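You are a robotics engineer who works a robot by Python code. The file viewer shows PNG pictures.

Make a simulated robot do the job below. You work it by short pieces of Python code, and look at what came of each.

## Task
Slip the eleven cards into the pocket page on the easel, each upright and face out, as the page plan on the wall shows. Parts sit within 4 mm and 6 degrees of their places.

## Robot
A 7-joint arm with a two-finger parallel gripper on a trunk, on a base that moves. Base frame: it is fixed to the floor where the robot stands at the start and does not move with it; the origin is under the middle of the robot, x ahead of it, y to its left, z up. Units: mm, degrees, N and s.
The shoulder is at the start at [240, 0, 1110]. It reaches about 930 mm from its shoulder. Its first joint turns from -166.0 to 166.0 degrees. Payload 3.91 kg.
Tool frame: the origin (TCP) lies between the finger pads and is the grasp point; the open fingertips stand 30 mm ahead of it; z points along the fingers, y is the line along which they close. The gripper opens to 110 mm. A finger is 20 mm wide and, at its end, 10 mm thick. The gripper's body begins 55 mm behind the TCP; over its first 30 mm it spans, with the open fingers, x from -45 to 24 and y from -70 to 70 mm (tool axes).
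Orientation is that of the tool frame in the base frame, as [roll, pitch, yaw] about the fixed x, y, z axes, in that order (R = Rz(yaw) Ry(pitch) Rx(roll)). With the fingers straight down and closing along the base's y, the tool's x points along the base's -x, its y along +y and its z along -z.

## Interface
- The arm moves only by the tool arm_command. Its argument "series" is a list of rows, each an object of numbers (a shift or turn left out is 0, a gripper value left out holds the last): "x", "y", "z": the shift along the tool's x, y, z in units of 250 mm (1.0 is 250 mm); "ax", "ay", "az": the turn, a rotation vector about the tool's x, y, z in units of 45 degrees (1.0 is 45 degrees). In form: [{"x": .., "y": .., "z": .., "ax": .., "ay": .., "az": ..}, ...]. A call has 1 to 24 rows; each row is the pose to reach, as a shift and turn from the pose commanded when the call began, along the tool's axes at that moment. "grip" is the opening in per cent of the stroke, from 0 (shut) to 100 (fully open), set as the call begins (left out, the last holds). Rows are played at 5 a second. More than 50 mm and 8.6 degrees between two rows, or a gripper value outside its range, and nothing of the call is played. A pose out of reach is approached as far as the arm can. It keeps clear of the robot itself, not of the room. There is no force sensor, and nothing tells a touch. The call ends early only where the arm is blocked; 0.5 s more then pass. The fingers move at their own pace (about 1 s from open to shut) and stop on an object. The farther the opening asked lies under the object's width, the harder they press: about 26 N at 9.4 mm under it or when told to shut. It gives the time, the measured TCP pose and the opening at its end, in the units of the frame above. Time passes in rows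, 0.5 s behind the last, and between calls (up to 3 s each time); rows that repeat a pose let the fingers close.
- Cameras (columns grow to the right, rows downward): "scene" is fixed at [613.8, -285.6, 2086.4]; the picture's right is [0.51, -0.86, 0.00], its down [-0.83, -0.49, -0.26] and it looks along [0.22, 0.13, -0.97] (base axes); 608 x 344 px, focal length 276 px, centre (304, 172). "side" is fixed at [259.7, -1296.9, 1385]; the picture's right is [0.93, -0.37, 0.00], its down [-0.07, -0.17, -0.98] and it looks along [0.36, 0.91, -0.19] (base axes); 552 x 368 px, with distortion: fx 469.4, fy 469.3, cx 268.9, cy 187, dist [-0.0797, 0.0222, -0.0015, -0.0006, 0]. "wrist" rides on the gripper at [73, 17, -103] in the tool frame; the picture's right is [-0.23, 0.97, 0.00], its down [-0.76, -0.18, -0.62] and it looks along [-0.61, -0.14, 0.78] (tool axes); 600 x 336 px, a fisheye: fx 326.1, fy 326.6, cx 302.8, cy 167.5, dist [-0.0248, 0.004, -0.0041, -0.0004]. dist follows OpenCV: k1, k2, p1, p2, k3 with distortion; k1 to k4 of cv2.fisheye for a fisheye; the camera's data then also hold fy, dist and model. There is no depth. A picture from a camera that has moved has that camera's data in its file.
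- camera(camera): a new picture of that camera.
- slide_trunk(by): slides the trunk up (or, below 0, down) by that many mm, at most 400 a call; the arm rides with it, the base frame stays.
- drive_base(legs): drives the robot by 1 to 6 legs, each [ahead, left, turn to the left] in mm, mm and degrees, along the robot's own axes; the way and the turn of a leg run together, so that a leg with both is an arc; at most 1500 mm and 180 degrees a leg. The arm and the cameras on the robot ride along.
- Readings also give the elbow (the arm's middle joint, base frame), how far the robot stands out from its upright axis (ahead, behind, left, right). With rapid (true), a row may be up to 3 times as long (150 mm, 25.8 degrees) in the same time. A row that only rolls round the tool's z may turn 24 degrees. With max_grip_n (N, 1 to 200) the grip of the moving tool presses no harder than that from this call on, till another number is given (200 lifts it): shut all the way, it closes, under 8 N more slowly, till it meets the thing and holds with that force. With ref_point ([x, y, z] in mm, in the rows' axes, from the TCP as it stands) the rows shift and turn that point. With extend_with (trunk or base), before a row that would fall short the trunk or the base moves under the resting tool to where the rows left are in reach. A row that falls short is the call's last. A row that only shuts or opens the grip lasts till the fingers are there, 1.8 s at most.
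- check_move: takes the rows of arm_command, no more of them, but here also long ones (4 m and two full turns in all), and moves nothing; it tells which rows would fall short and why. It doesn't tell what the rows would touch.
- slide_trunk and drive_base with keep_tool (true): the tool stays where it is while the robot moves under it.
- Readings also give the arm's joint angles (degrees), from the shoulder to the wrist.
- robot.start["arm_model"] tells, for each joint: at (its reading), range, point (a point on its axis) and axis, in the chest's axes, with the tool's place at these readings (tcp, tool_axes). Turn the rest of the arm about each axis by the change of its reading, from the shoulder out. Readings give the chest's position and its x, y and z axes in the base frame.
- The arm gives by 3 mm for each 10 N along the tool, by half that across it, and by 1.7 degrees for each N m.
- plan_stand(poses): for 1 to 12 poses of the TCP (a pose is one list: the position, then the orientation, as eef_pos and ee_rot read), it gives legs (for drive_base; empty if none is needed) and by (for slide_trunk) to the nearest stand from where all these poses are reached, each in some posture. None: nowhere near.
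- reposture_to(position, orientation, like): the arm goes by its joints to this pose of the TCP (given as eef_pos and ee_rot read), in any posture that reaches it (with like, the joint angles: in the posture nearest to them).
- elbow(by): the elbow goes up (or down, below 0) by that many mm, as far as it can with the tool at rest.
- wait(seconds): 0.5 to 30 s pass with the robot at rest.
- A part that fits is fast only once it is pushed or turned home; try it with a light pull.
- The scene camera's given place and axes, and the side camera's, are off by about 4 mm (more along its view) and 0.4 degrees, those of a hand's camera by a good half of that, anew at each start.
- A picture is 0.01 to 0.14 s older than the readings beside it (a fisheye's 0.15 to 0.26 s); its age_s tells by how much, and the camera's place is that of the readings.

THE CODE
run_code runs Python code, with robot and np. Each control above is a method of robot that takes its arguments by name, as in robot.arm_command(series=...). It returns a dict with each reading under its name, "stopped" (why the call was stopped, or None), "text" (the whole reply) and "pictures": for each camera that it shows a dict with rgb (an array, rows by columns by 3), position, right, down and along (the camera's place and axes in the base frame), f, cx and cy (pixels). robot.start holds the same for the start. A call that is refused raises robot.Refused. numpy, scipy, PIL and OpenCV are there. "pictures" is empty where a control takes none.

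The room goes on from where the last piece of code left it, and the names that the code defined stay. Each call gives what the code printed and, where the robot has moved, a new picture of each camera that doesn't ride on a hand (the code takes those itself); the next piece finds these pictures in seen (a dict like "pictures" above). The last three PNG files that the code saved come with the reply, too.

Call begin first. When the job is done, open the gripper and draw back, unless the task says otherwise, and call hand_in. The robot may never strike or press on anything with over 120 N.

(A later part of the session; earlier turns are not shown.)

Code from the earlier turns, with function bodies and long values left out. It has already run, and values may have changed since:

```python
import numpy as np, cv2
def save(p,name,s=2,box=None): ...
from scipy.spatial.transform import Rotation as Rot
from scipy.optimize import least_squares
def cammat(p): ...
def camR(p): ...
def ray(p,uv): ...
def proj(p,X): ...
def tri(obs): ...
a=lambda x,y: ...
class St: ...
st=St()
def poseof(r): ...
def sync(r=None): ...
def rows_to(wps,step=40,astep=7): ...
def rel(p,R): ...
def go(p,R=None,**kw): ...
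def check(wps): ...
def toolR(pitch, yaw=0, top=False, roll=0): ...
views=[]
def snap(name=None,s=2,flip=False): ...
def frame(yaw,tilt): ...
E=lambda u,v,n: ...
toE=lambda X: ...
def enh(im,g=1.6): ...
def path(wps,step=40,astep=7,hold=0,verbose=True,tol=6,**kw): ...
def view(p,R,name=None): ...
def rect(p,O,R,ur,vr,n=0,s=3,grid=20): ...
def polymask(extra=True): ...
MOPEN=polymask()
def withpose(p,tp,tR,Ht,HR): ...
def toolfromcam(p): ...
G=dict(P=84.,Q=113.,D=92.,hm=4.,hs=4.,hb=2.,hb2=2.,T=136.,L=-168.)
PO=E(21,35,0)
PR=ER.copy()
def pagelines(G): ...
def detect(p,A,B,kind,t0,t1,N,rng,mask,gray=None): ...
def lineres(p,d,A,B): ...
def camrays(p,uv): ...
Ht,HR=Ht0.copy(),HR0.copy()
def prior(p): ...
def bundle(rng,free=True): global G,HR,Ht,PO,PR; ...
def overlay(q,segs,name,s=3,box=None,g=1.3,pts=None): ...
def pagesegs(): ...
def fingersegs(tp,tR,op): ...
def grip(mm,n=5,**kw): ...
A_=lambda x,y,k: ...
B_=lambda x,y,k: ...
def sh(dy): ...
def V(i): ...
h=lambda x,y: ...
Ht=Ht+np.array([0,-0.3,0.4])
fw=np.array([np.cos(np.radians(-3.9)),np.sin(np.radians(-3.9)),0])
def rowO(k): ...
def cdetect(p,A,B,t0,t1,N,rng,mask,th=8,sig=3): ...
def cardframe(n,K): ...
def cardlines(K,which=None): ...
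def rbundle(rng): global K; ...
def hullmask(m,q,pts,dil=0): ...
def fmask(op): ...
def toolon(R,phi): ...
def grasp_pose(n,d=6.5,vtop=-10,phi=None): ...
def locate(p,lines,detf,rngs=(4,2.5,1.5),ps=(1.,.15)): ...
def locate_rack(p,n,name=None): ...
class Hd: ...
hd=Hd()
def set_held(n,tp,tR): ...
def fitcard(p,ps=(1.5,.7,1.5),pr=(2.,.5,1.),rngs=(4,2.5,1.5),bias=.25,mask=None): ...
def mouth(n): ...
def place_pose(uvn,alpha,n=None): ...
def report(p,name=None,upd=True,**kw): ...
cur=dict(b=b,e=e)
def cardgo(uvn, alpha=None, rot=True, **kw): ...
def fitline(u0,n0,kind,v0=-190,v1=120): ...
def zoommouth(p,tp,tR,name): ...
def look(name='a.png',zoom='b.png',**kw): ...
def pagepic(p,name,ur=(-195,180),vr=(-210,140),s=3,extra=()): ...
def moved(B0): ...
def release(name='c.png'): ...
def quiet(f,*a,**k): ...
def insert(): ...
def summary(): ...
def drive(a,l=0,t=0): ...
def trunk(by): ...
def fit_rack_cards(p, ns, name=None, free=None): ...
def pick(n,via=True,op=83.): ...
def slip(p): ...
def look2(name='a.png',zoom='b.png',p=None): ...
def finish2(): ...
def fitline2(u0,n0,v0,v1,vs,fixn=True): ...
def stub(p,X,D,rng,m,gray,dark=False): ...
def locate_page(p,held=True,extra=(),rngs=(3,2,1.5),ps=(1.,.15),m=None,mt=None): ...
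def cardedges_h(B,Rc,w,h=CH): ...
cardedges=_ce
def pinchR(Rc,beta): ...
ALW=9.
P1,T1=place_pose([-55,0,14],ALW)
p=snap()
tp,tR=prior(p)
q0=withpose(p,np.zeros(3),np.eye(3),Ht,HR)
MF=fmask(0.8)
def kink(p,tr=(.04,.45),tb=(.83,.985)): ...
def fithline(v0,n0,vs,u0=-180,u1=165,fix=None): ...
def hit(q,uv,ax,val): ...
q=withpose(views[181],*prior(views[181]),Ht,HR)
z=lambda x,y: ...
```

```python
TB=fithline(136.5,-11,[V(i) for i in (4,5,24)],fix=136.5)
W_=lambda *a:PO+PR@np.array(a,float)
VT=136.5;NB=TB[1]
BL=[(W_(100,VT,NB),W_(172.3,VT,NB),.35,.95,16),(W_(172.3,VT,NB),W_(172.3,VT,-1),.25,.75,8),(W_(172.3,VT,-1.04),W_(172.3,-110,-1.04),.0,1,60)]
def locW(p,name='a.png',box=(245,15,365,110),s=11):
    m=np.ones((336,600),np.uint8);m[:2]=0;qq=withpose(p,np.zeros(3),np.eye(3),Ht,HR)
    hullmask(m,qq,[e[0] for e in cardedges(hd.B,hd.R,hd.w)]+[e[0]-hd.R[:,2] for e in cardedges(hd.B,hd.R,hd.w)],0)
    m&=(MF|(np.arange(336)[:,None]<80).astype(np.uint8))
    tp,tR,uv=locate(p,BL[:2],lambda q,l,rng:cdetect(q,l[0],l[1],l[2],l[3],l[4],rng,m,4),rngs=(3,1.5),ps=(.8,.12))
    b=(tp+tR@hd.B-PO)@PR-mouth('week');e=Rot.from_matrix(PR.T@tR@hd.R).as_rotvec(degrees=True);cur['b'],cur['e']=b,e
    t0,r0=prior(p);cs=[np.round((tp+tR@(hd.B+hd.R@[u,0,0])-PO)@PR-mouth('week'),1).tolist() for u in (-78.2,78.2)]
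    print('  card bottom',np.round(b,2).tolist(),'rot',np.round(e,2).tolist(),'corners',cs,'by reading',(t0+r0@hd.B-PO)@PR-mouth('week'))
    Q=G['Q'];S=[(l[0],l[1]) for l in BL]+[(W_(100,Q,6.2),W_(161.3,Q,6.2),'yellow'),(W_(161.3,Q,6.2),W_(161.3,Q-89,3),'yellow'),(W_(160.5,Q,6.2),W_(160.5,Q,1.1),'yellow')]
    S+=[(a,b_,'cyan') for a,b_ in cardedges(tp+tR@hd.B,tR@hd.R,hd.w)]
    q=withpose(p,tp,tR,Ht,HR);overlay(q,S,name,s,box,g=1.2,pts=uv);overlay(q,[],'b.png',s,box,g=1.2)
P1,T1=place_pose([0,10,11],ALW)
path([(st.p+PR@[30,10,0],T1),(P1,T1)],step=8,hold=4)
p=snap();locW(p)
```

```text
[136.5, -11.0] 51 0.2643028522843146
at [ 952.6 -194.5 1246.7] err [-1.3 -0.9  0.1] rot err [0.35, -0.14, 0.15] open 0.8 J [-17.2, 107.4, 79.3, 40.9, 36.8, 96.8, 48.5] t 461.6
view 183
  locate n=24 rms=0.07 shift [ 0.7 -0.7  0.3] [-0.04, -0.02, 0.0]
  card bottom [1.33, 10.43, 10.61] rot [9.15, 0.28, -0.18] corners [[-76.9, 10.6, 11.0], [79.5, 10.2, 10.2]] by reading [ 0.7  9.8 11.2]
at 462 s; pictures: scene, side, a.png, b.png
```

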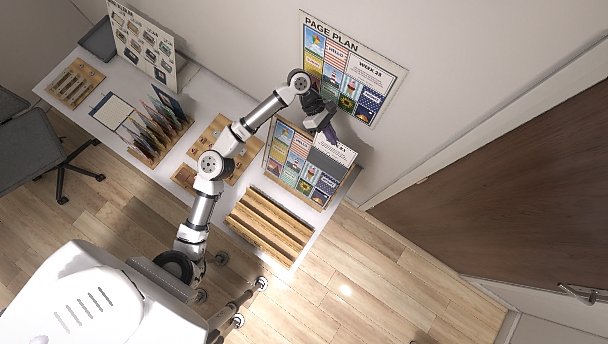

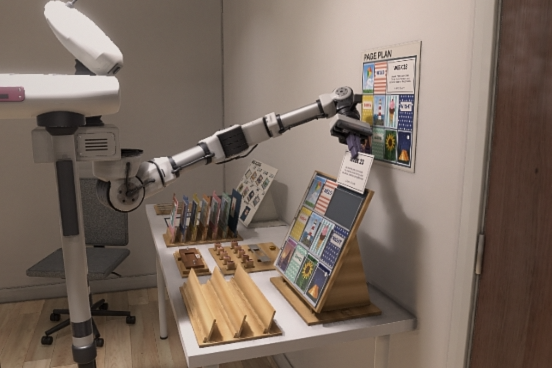

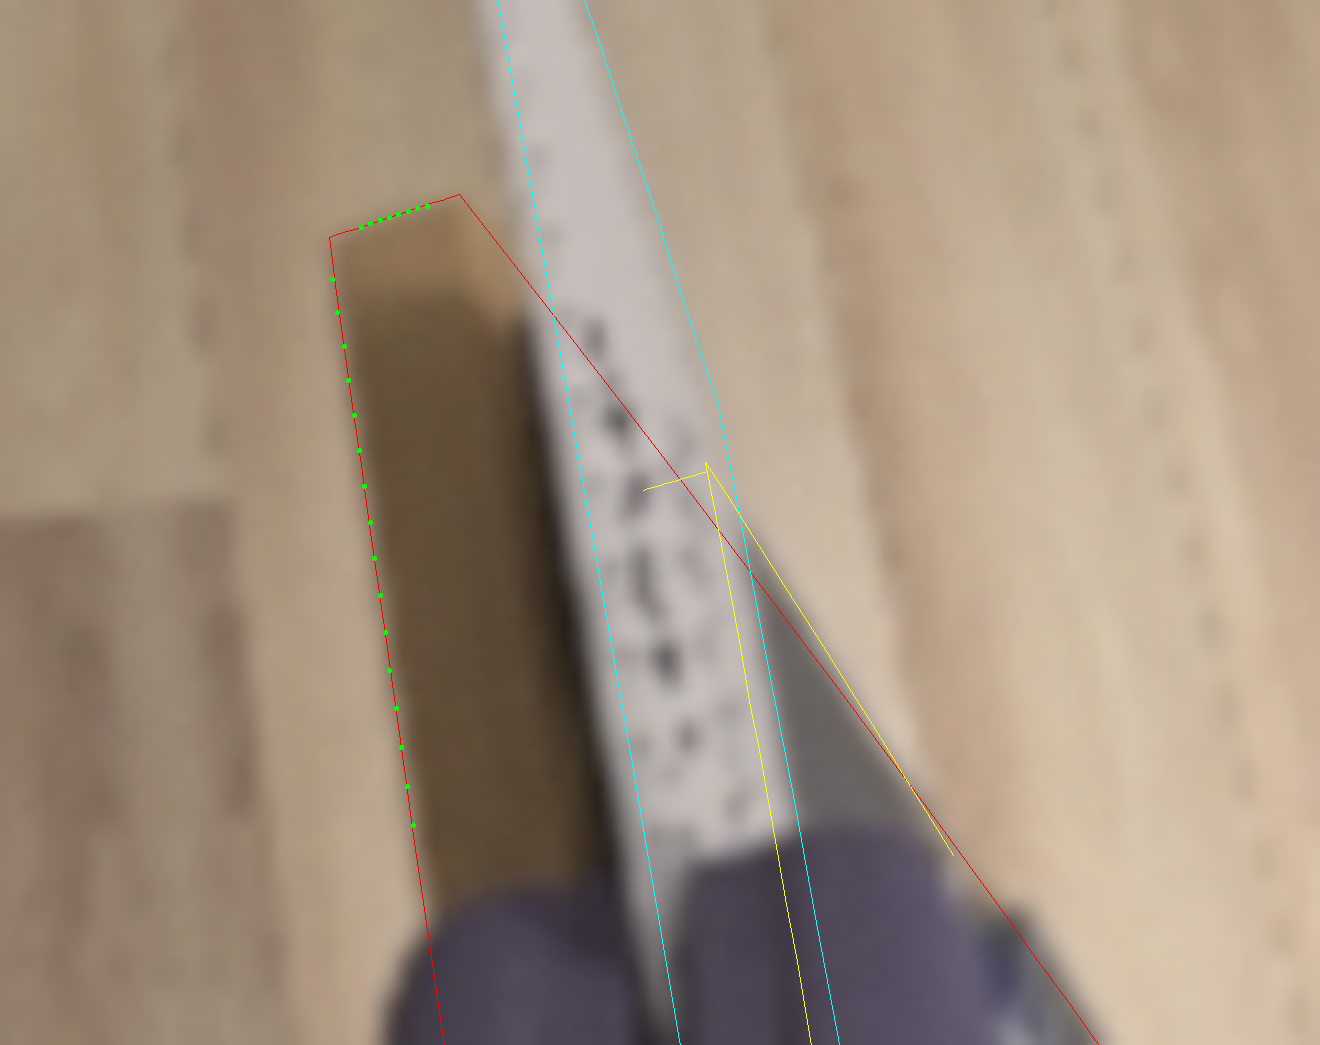

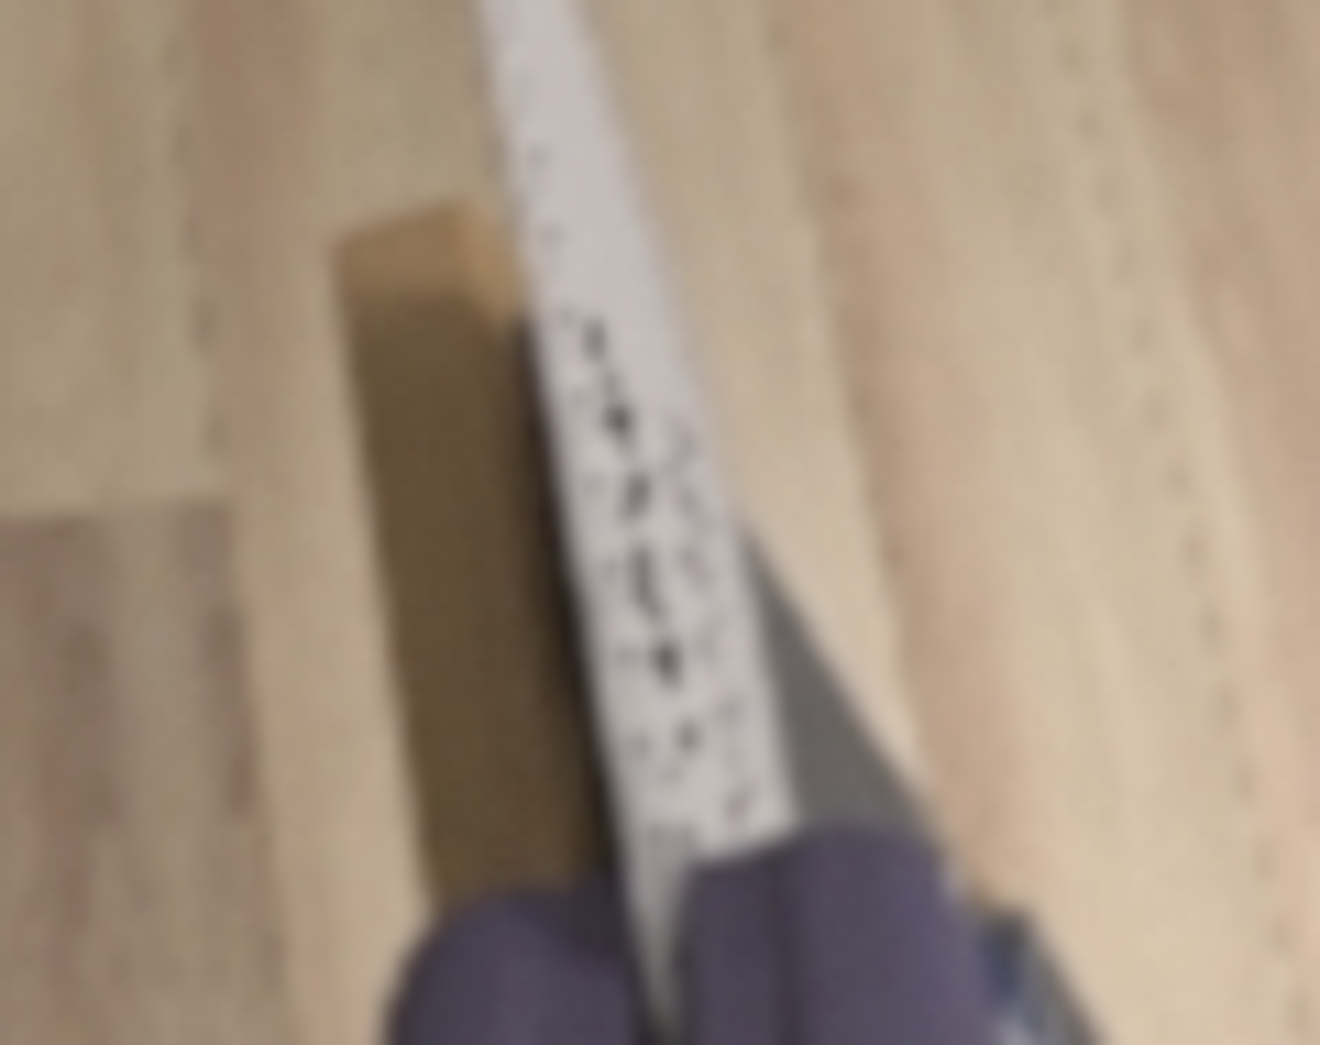

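```python
UE=171.7
BL=[(W_(100,VT,NB),W_(UE,VT,NB),.35,.95,16),(W_(UE,VT,NB),W_(UE,VT,-1),.25,.75,8),(W_(UE,VT,-.7),W_(UE,-110,-.7),.0,1,60)]
locW(p)
cardgo([0,6,5.5],ALW,rot=True,step=2,hold=4);p=snap();locW(p)
cardgo([cur['b'][0]*.3,4,3],None,rot=False,step=1.5,hold=4);p=snap();locW(p)
```

```text
locate n=24 rms=0.06 shift [ 0.7 -0.3  0.1] [-0.02, -0.03, -0.0]
  card bottom [0.92, 10.19, 10.53] rot [9.15, 0.29, -0.21] corners [[-77.3, 10.4, 10.9], [79.1, 9.9, 10.1]] by reading [ 0.7  9.8 11.2]
at [ 957.2 -192.9 1241. ] err [ 0.  -0.4  0.5] rot err [-0.23, -0.16, 0.39] open 0.8 J [-17.3, 106.6, 79.1, 40.7, 36.8, 96.6, 49.2] t 463.3
view 184
  locate n=22 rms=0.06 shift [ 0.1  0.4 -0.3] [0.03, -0.0, -0.03]
  card bottom [0.12, 6.3, 5.8] rot [9.05, -0.07, 0.47] corners [[-78.1, 5.7, 5.7], [78.3, 6.9, 6.0]] by reading [0.6 6.6 6. ]
at [ 959.1 -194.  1237.1] err [ 0.4 -1.5 -0.1] rot err [-0.23, -0.16, 0.39] open 0.8 J [-17.0, 106.4, 79.3, 40.2, 37.0, 96.7, 49.5] t 464.8
view 185
  locate n=19 rms=0.09 shift [-0.1  0.7 -0.5] [0.04, 0.0, -0.06]
  card bottom [0.28, 3.64, 2.38] rot [9.02, -0.04, 0.5] corners [[-77.9, 3.0, 2.3], [78.5, 4.3, 2.5]] by reading [1.1 4.2 2.4]
at 465 s; pictures: scene, side, a.png, b.png
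```

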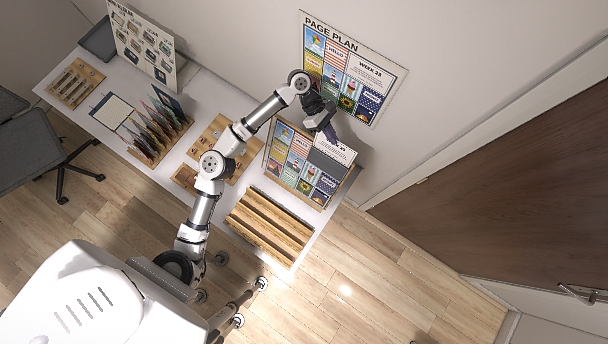

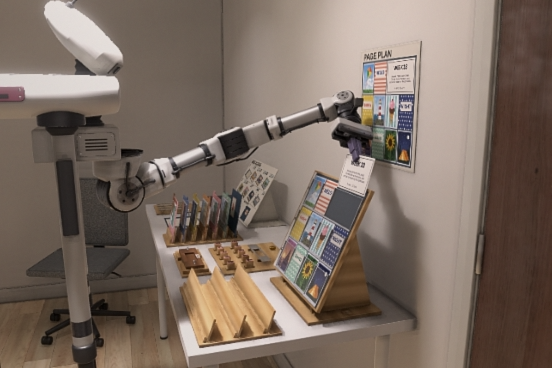

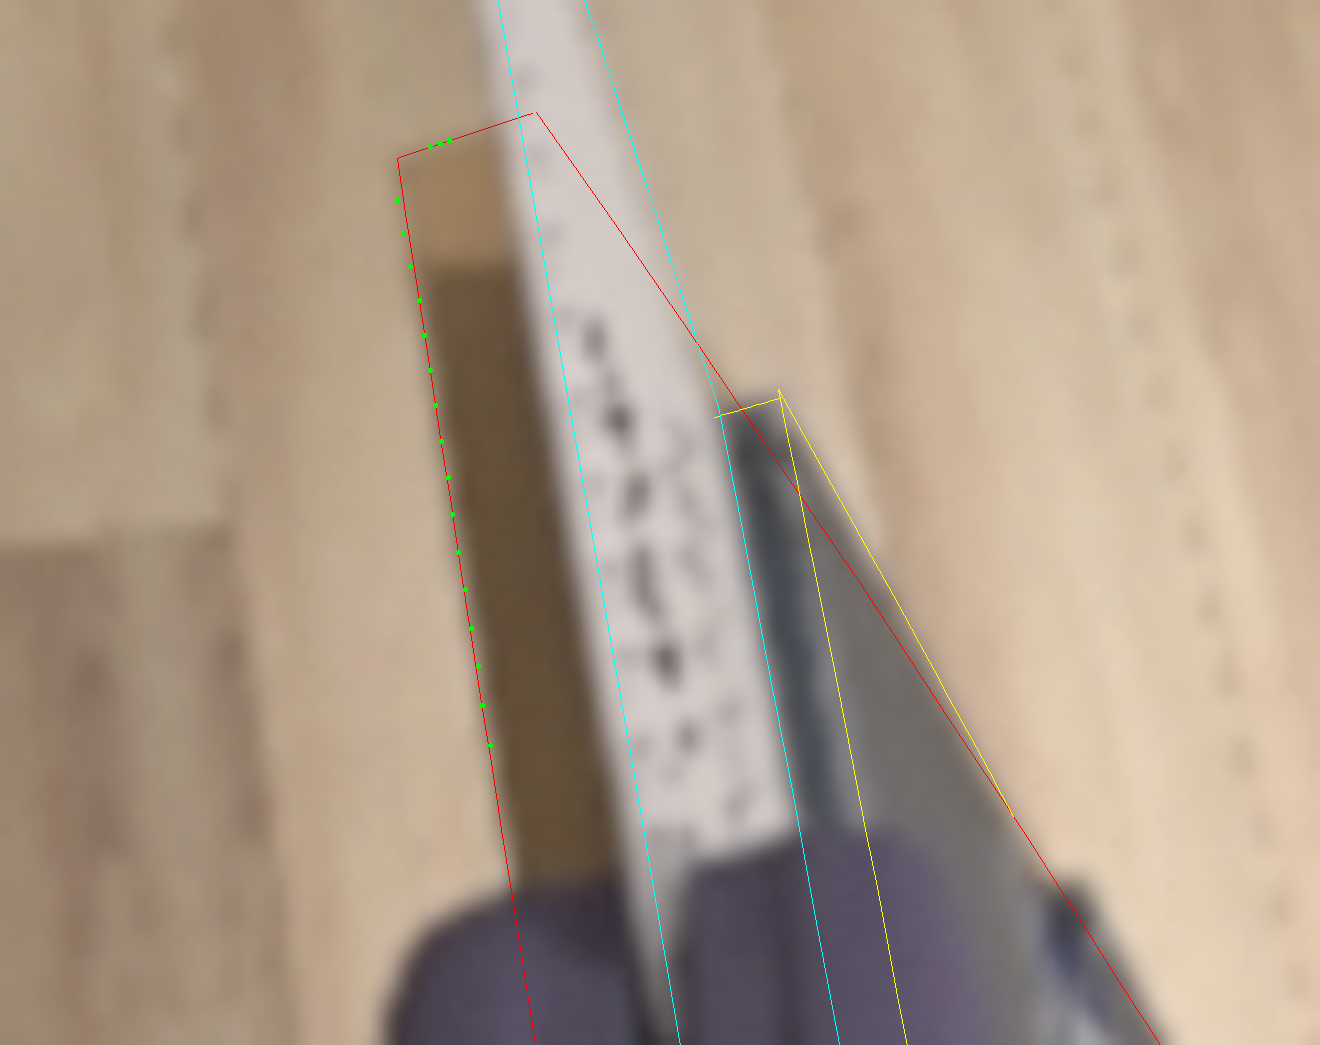

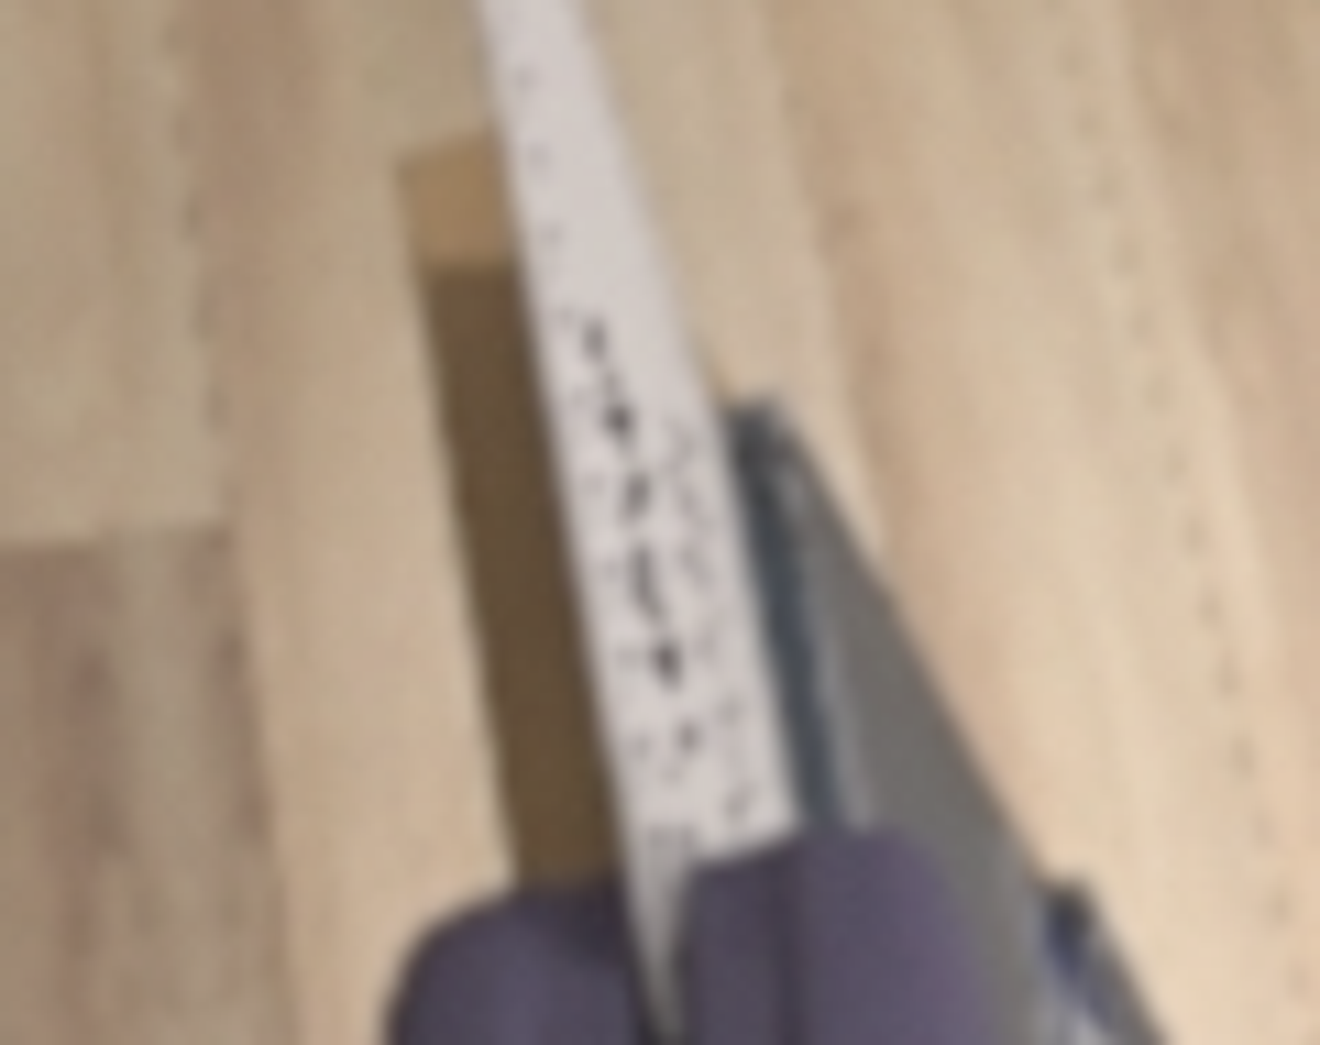

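```python
def slipW(p):
    a,b=pin['rgb'].astype(np.float32).mean(2),p['rgb'].astype(np.float32).mean(2)
    m=np.zeros((336,600),np.uint8);cv2.fillConvexPoly(m,np.array([(297,40),(304,40),(313,86),(304,89)],np.int32),1)
    T=a[38:90,295:316];M=m[38:90,295:316].astype(np.float32);T=(T-T[M>0].mean())*M
    sc=np.array([[ (T*b[38+dy:90+dy,295+dx:316+dx]).sum() for dx in range(-1,2)] for dy in range(-5,6)])
    i,j=np.unravel_index(sc.argmax(),sc.shape);print('  text shift px (dx,dy)',j-1,i-5);return i-5
pin=p
cardgo([-.2,-5,2.4],8.5,rot=False,step=1.5,hold=4);p=snap();locW(p);slipW(p)
```

```text
at [ 956.1 -192.  1229.5] err [ 0.  -0.1  0.4] rot err [-0.04, 0.1, 0.28] open 0.8 J [-18.2, 106.9, 81.9, 42.1, 34.0, 95.6, 49.6] t 466.9
view 186
  locate n=24 rms=0.08 shift [ 0.1  0.1 -0.1] [0.0, -0.0, -0.04]
  card bottom [-0.38, -5.2, 3.52] rot [8.25, -0.14, 0.33] corners [[-78.6, -5.6, 3.3], [77.8, -4.8, 3.7]] by reading [-0.3 -5.1  3.6]
  text shift px (dx,dy) 0 0
at 467 s; pictures: scene, side, a.png, b.png
```

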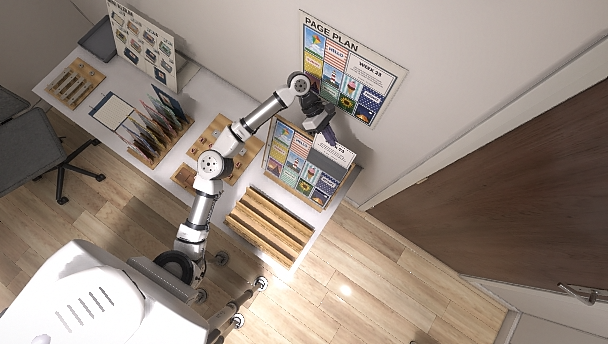

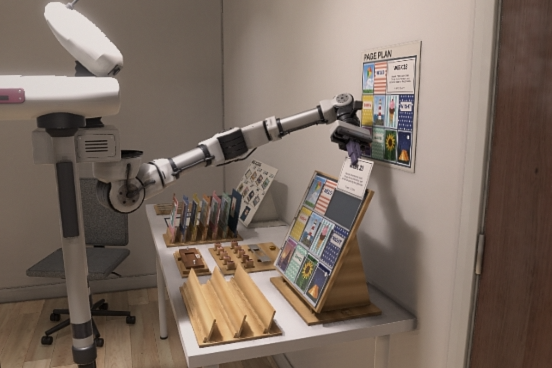

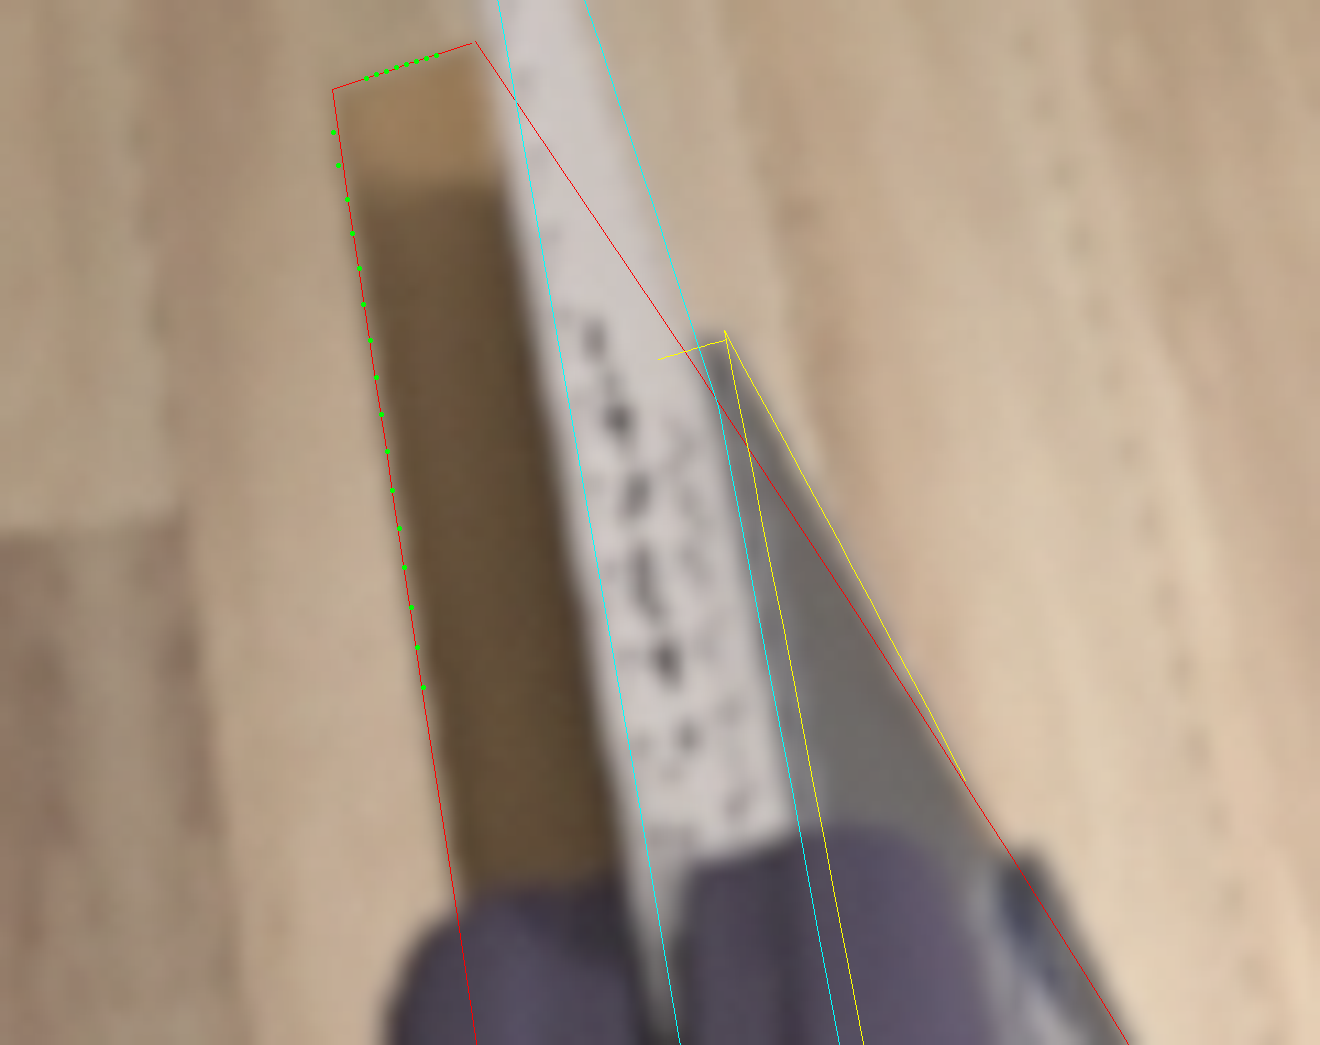

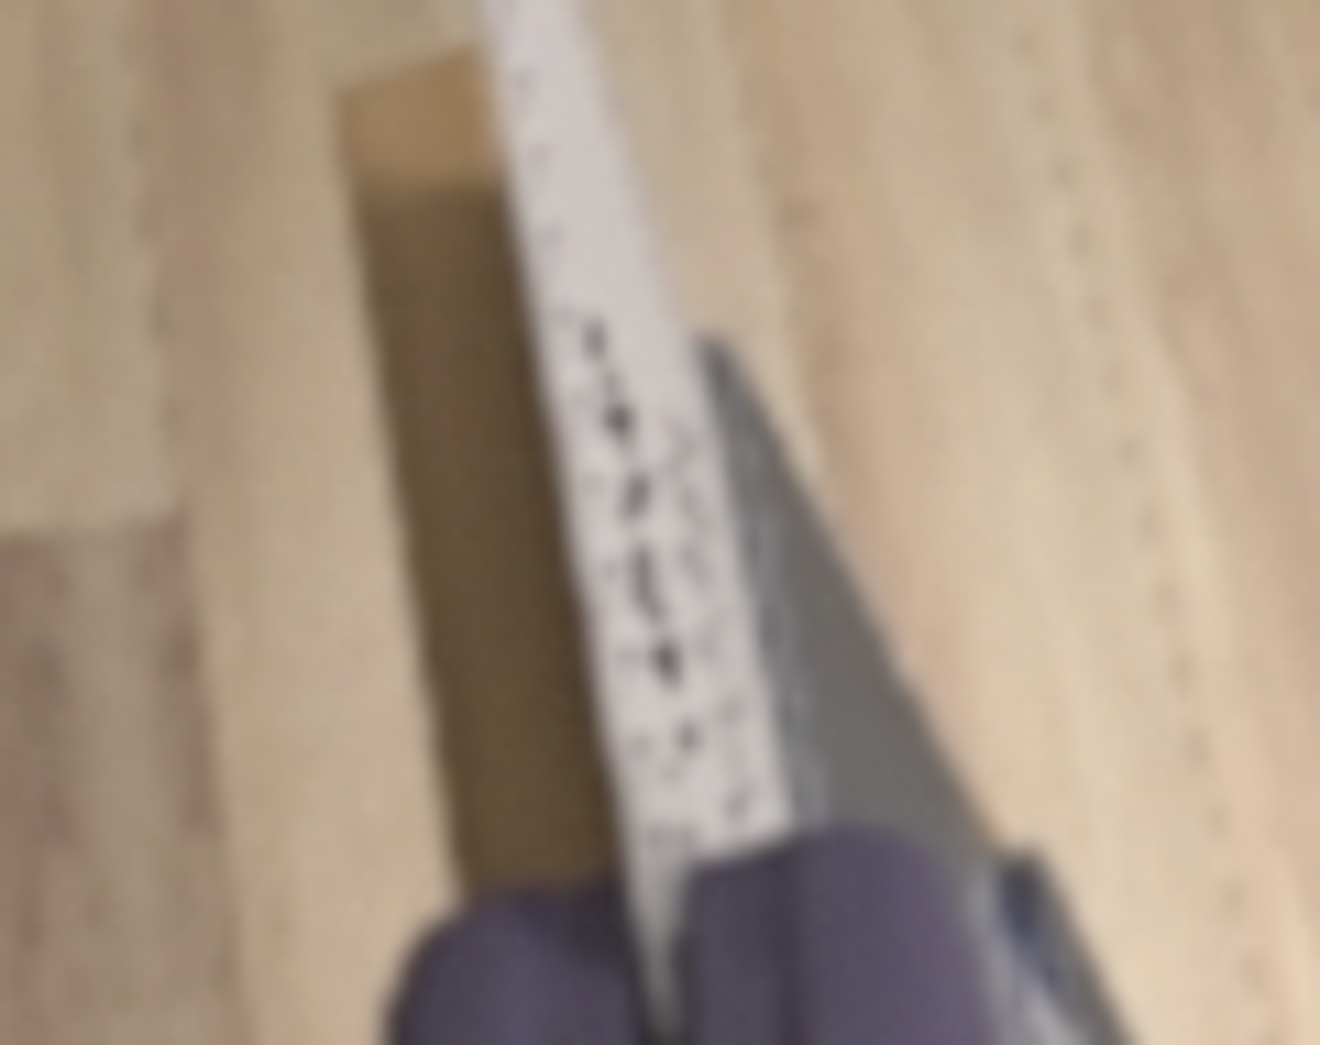

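```python
hous=lambda:max((st.p+st.R@[x,y,z])@fw for x in (-45,24) for y in (-70,70) for z in (-55,-110))
cardgo([-.2,-13,2.4],7.2,rot=False,step=1.5,hold=4);p=snap();locW(p);d=slipW(p);print(hous())
assert abs(d)<=1 and abs(cur['b'][0])<1.3 and cur['b'][1]<-11
cardgo([cur['b'][0]*.4,-24,2.3],5.3,rot=False,step=2,hold=4);p=snap();locW(p,box=(245,0,365,95));d=slipW(p);print(hous())
```

```text
at [ 955.9 -192.8 1220.9] err [ 0.3 -0.8 -0.1] rot err [0.03, -0.26, 0.24] open 0.8 J [-18.5, 106.3, 82.0, 42.9, 34.1, 95.3, 49.3] t 469.0
view 187
  locate n=24 rms=0.12 shift [-0.1  0.3 -0.2] [0.01, 0.0, -0.05]
  card bottom [-1.19, -12.39, 2.08] rot [7.55, -0.09, 0.22] corners [[-79.4, -12.7, 1.9], [77.0, -12.1, 2.2]] by reading [ -0.9 -12.2   2. ]
  text shift px (dx,dy) 0 0
1061.1391109157903
at [ 955.4 -191.5 1209.9] err [0.9 1.2 0.8] rot err [-0.18, -0.4, -0.01] open 0.8 J [-18.3, 105.1, 82.3, 42.8, 33.8, 95.8, 48.6] t 471.1
view 188
  locate n=16 rms=0.12 shift [ 0.2 -0.  -0. ] [-0.0, -0.0, -0.02]
  card bottom [-0.64, -23.85, 1.2] rot [5.47, -0.29, 0.41] corners [[-78.8, -24.4, 0.8], [77.6, -23.3, 1.6]] by reading [ -0.6 -23.9   1.4]
  text shift px (dx,dy) 0 0
1062.537862501675
at 471 s; pictures: scene, side, a.png, b.png
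```

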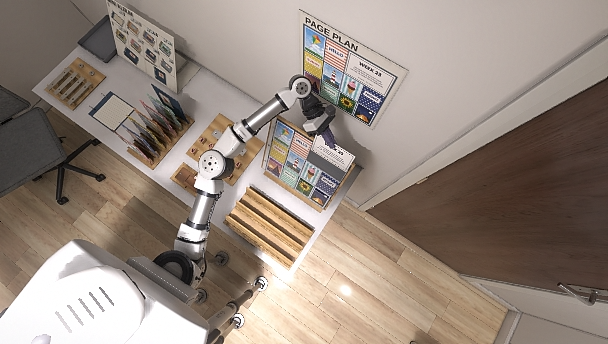

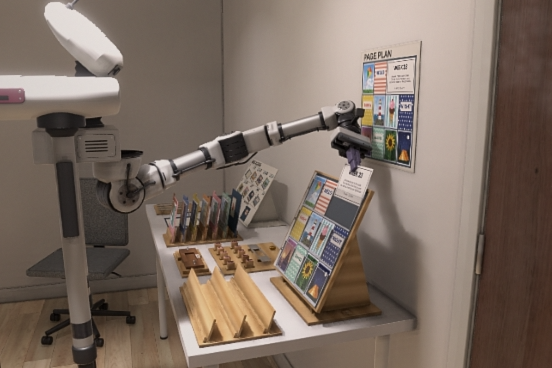

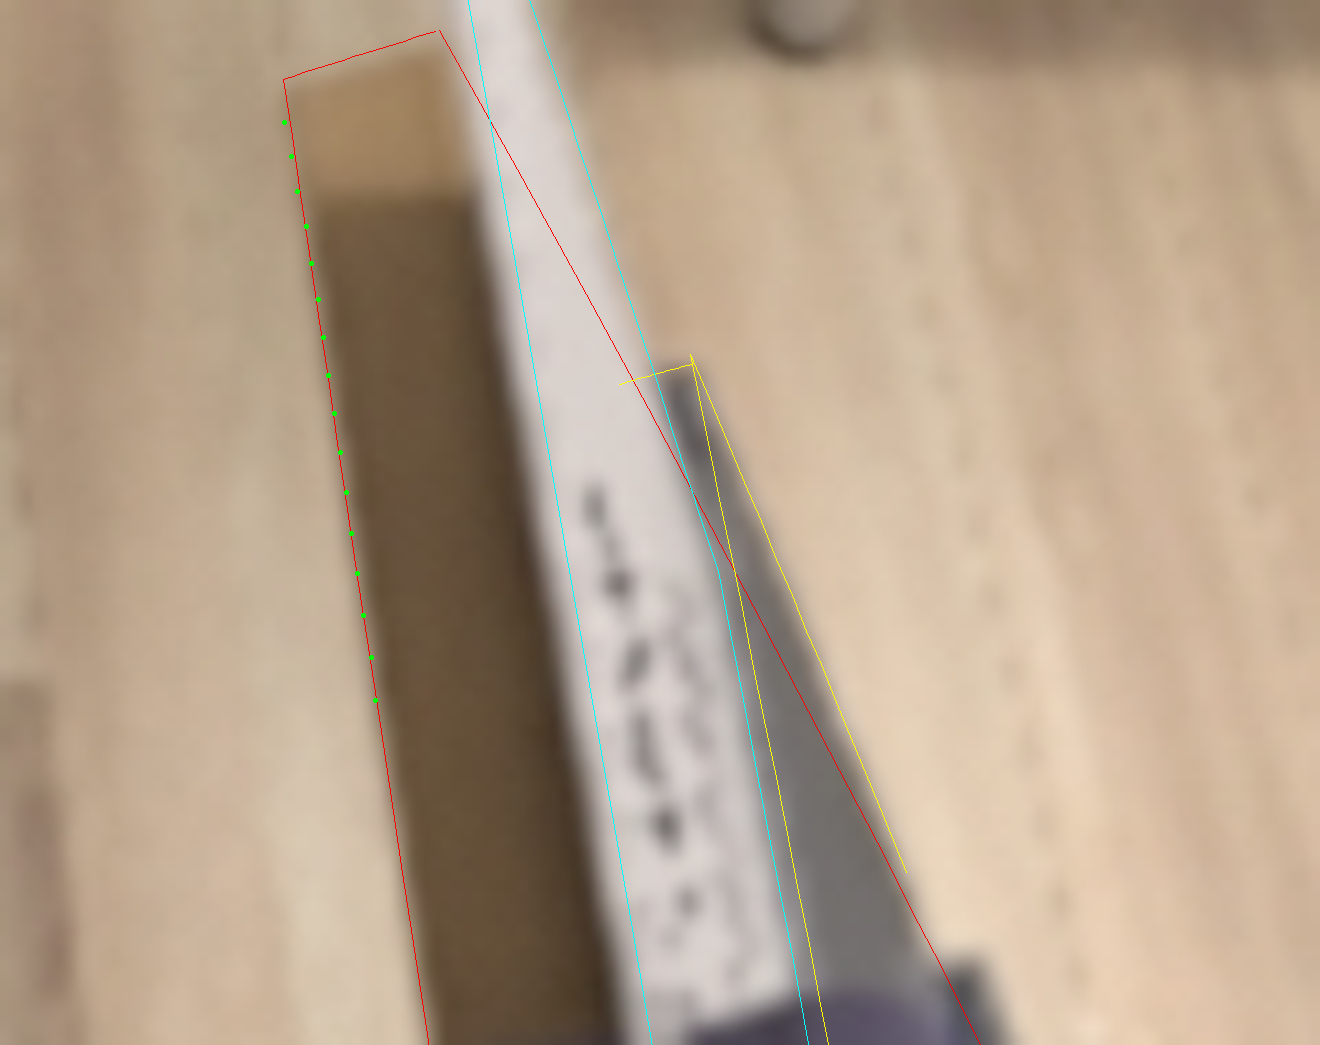

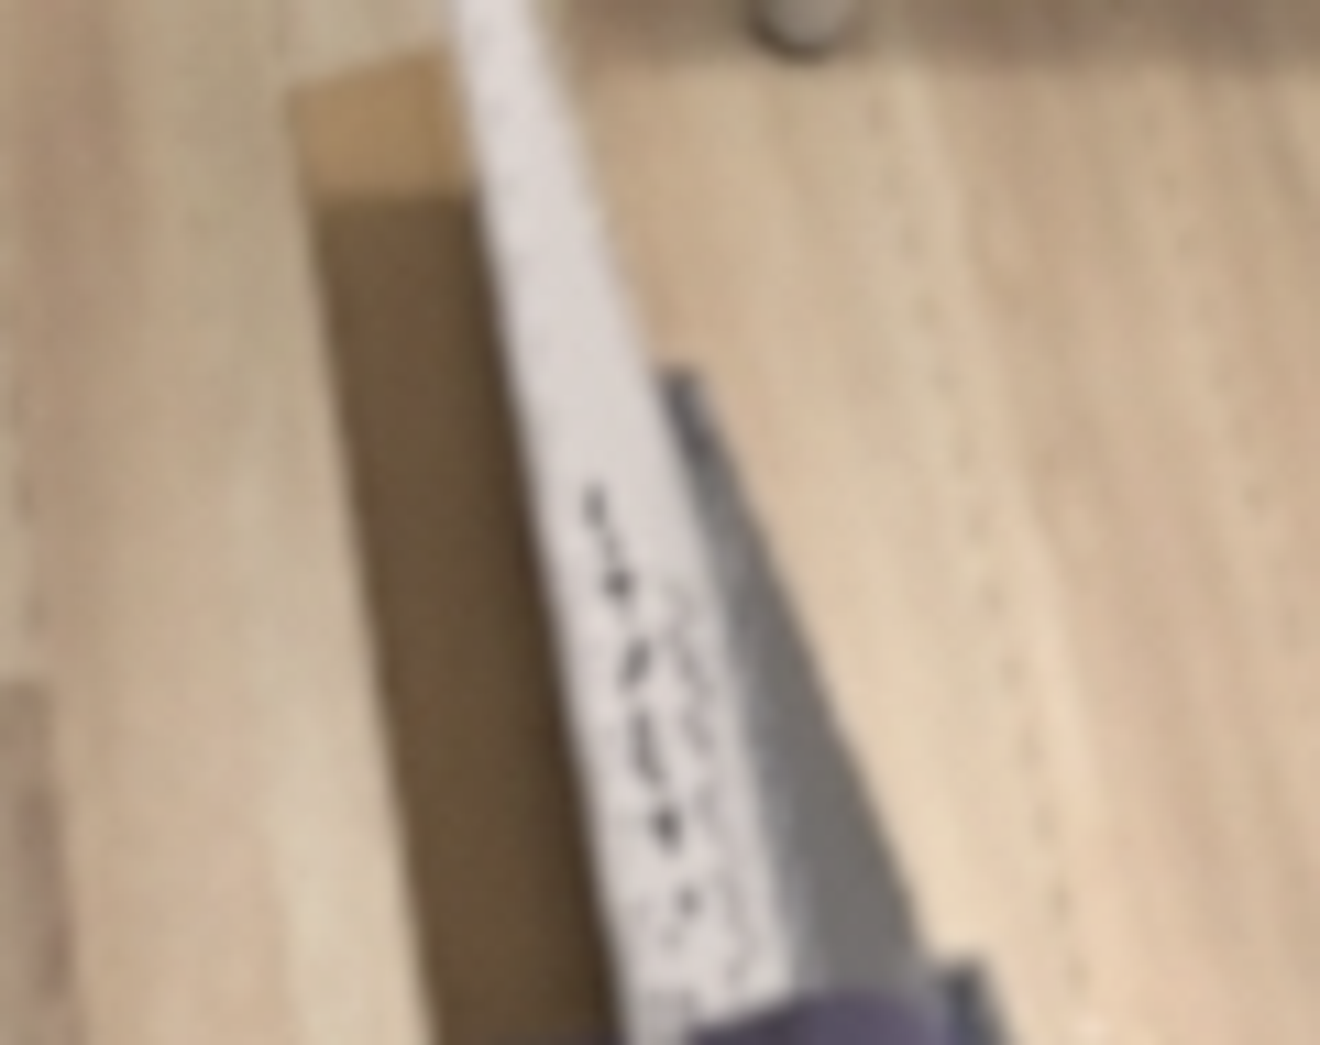

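```python
cardgo([-.3,-42,2.1],3.5,rot=False,step=2,hold=4);p=snap();locW(p,box=(245,0,365,95));d=slipW(p);print(hous())
save(robot.camera(camera='side')['pictures']['side'],'b.png',6,(270,90,440,260))
```

```text
at [ 950.3 -193.7 1191.8] err [ 0.8 -1.   0.1] rot err [0.11, -0.06, 0.27] open 0.9 J [-19.8, 103.5, 82.4, 46.3, 33.5, 94.7, 46.8] t 474.1
view 189
  locate n=13 rms=0.05 shift [-0.6  0.   0.1] [-0.0, 0.01, -0.02]
  card bottom [0.71, -42.54, 3.62] rot [3.12, -0.02, 0.23] corners [[-77.5, -42.9, 3.6], [78.9, -42.2, 3.7]] by reading [  0.7 -42.4   3. ]
  text shift px (dx,dy) 0 1
1059.581339806522
at 474 s; pictures: scene, side, a.png, b.png
```

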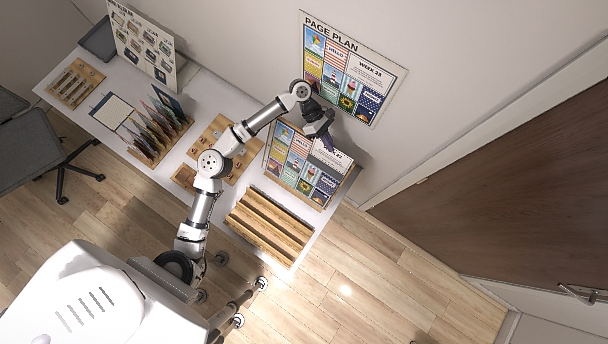

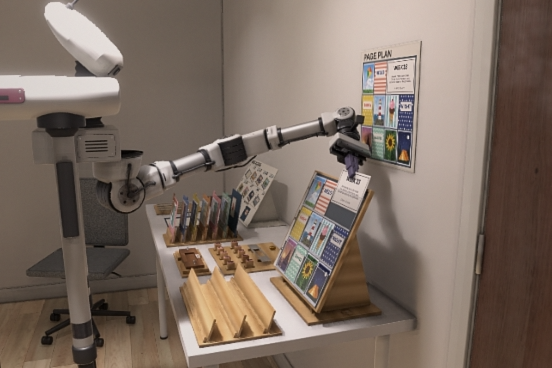

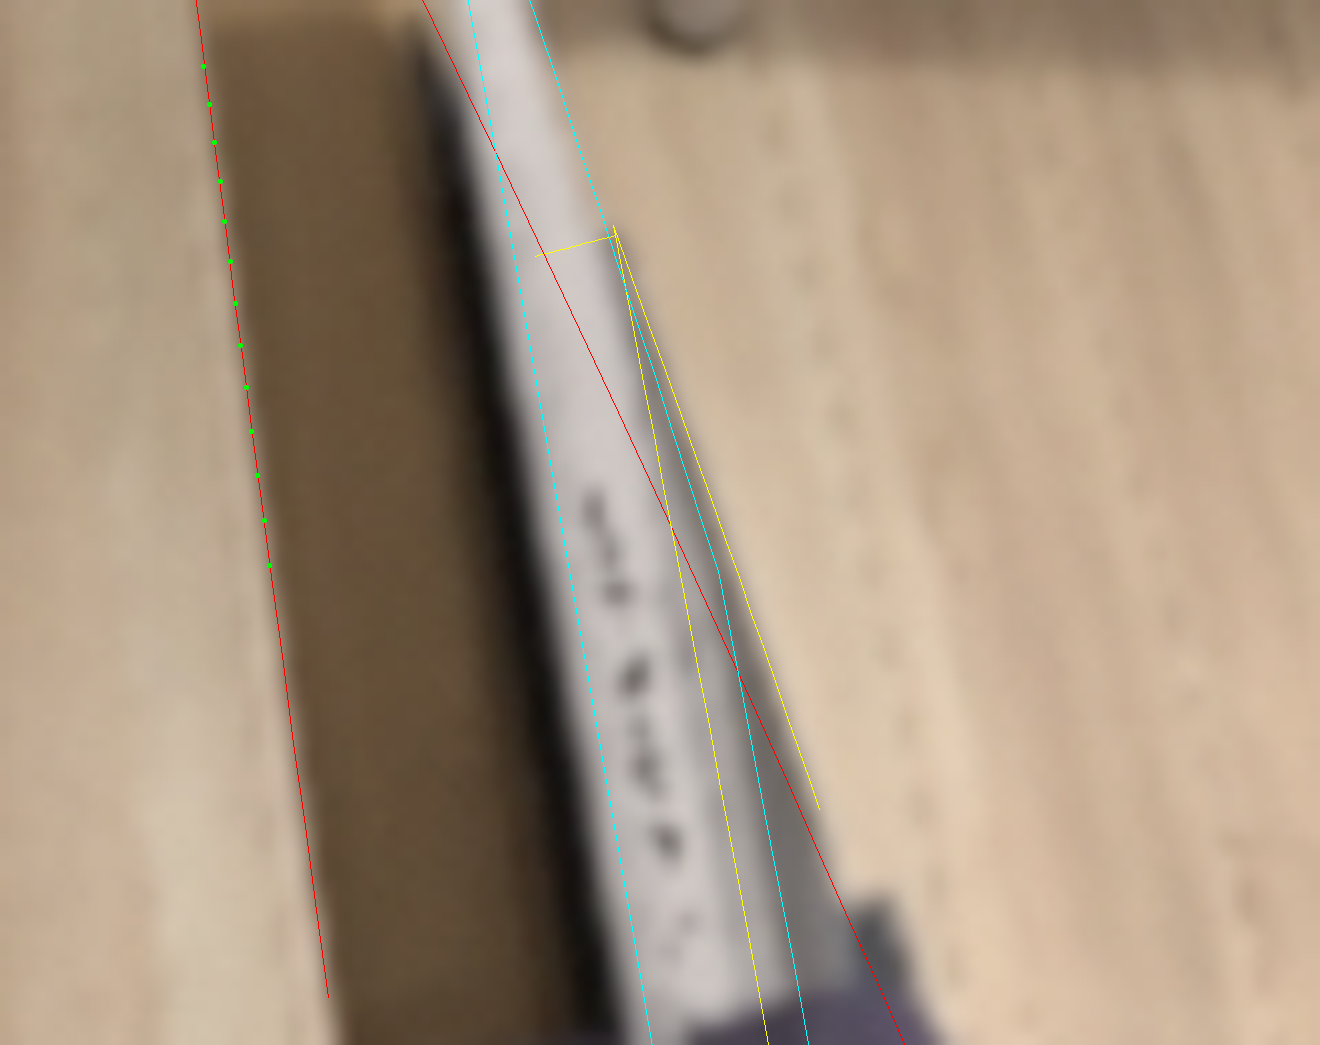

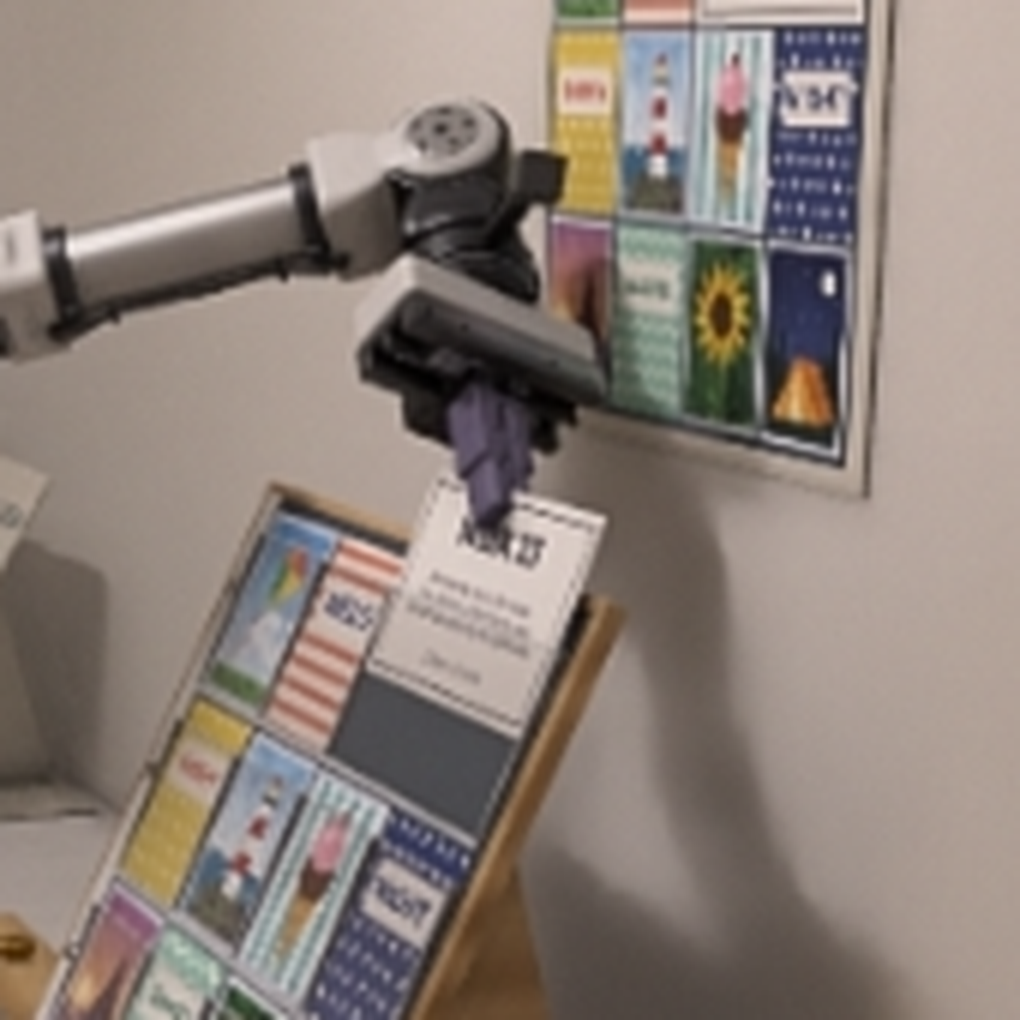

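```python
grip(18,n=8);p=snap()
save(enh(p['rgb'][:200,200:420],1.2),'a.png',5)
save(robot.camera(camera='side')['pictures']['side'],'b.png',6,(270,90,440,260))
```

```text
opening 17.6 None
view 190
at 476 s; pictures: scene, side, a.png, b.png
```

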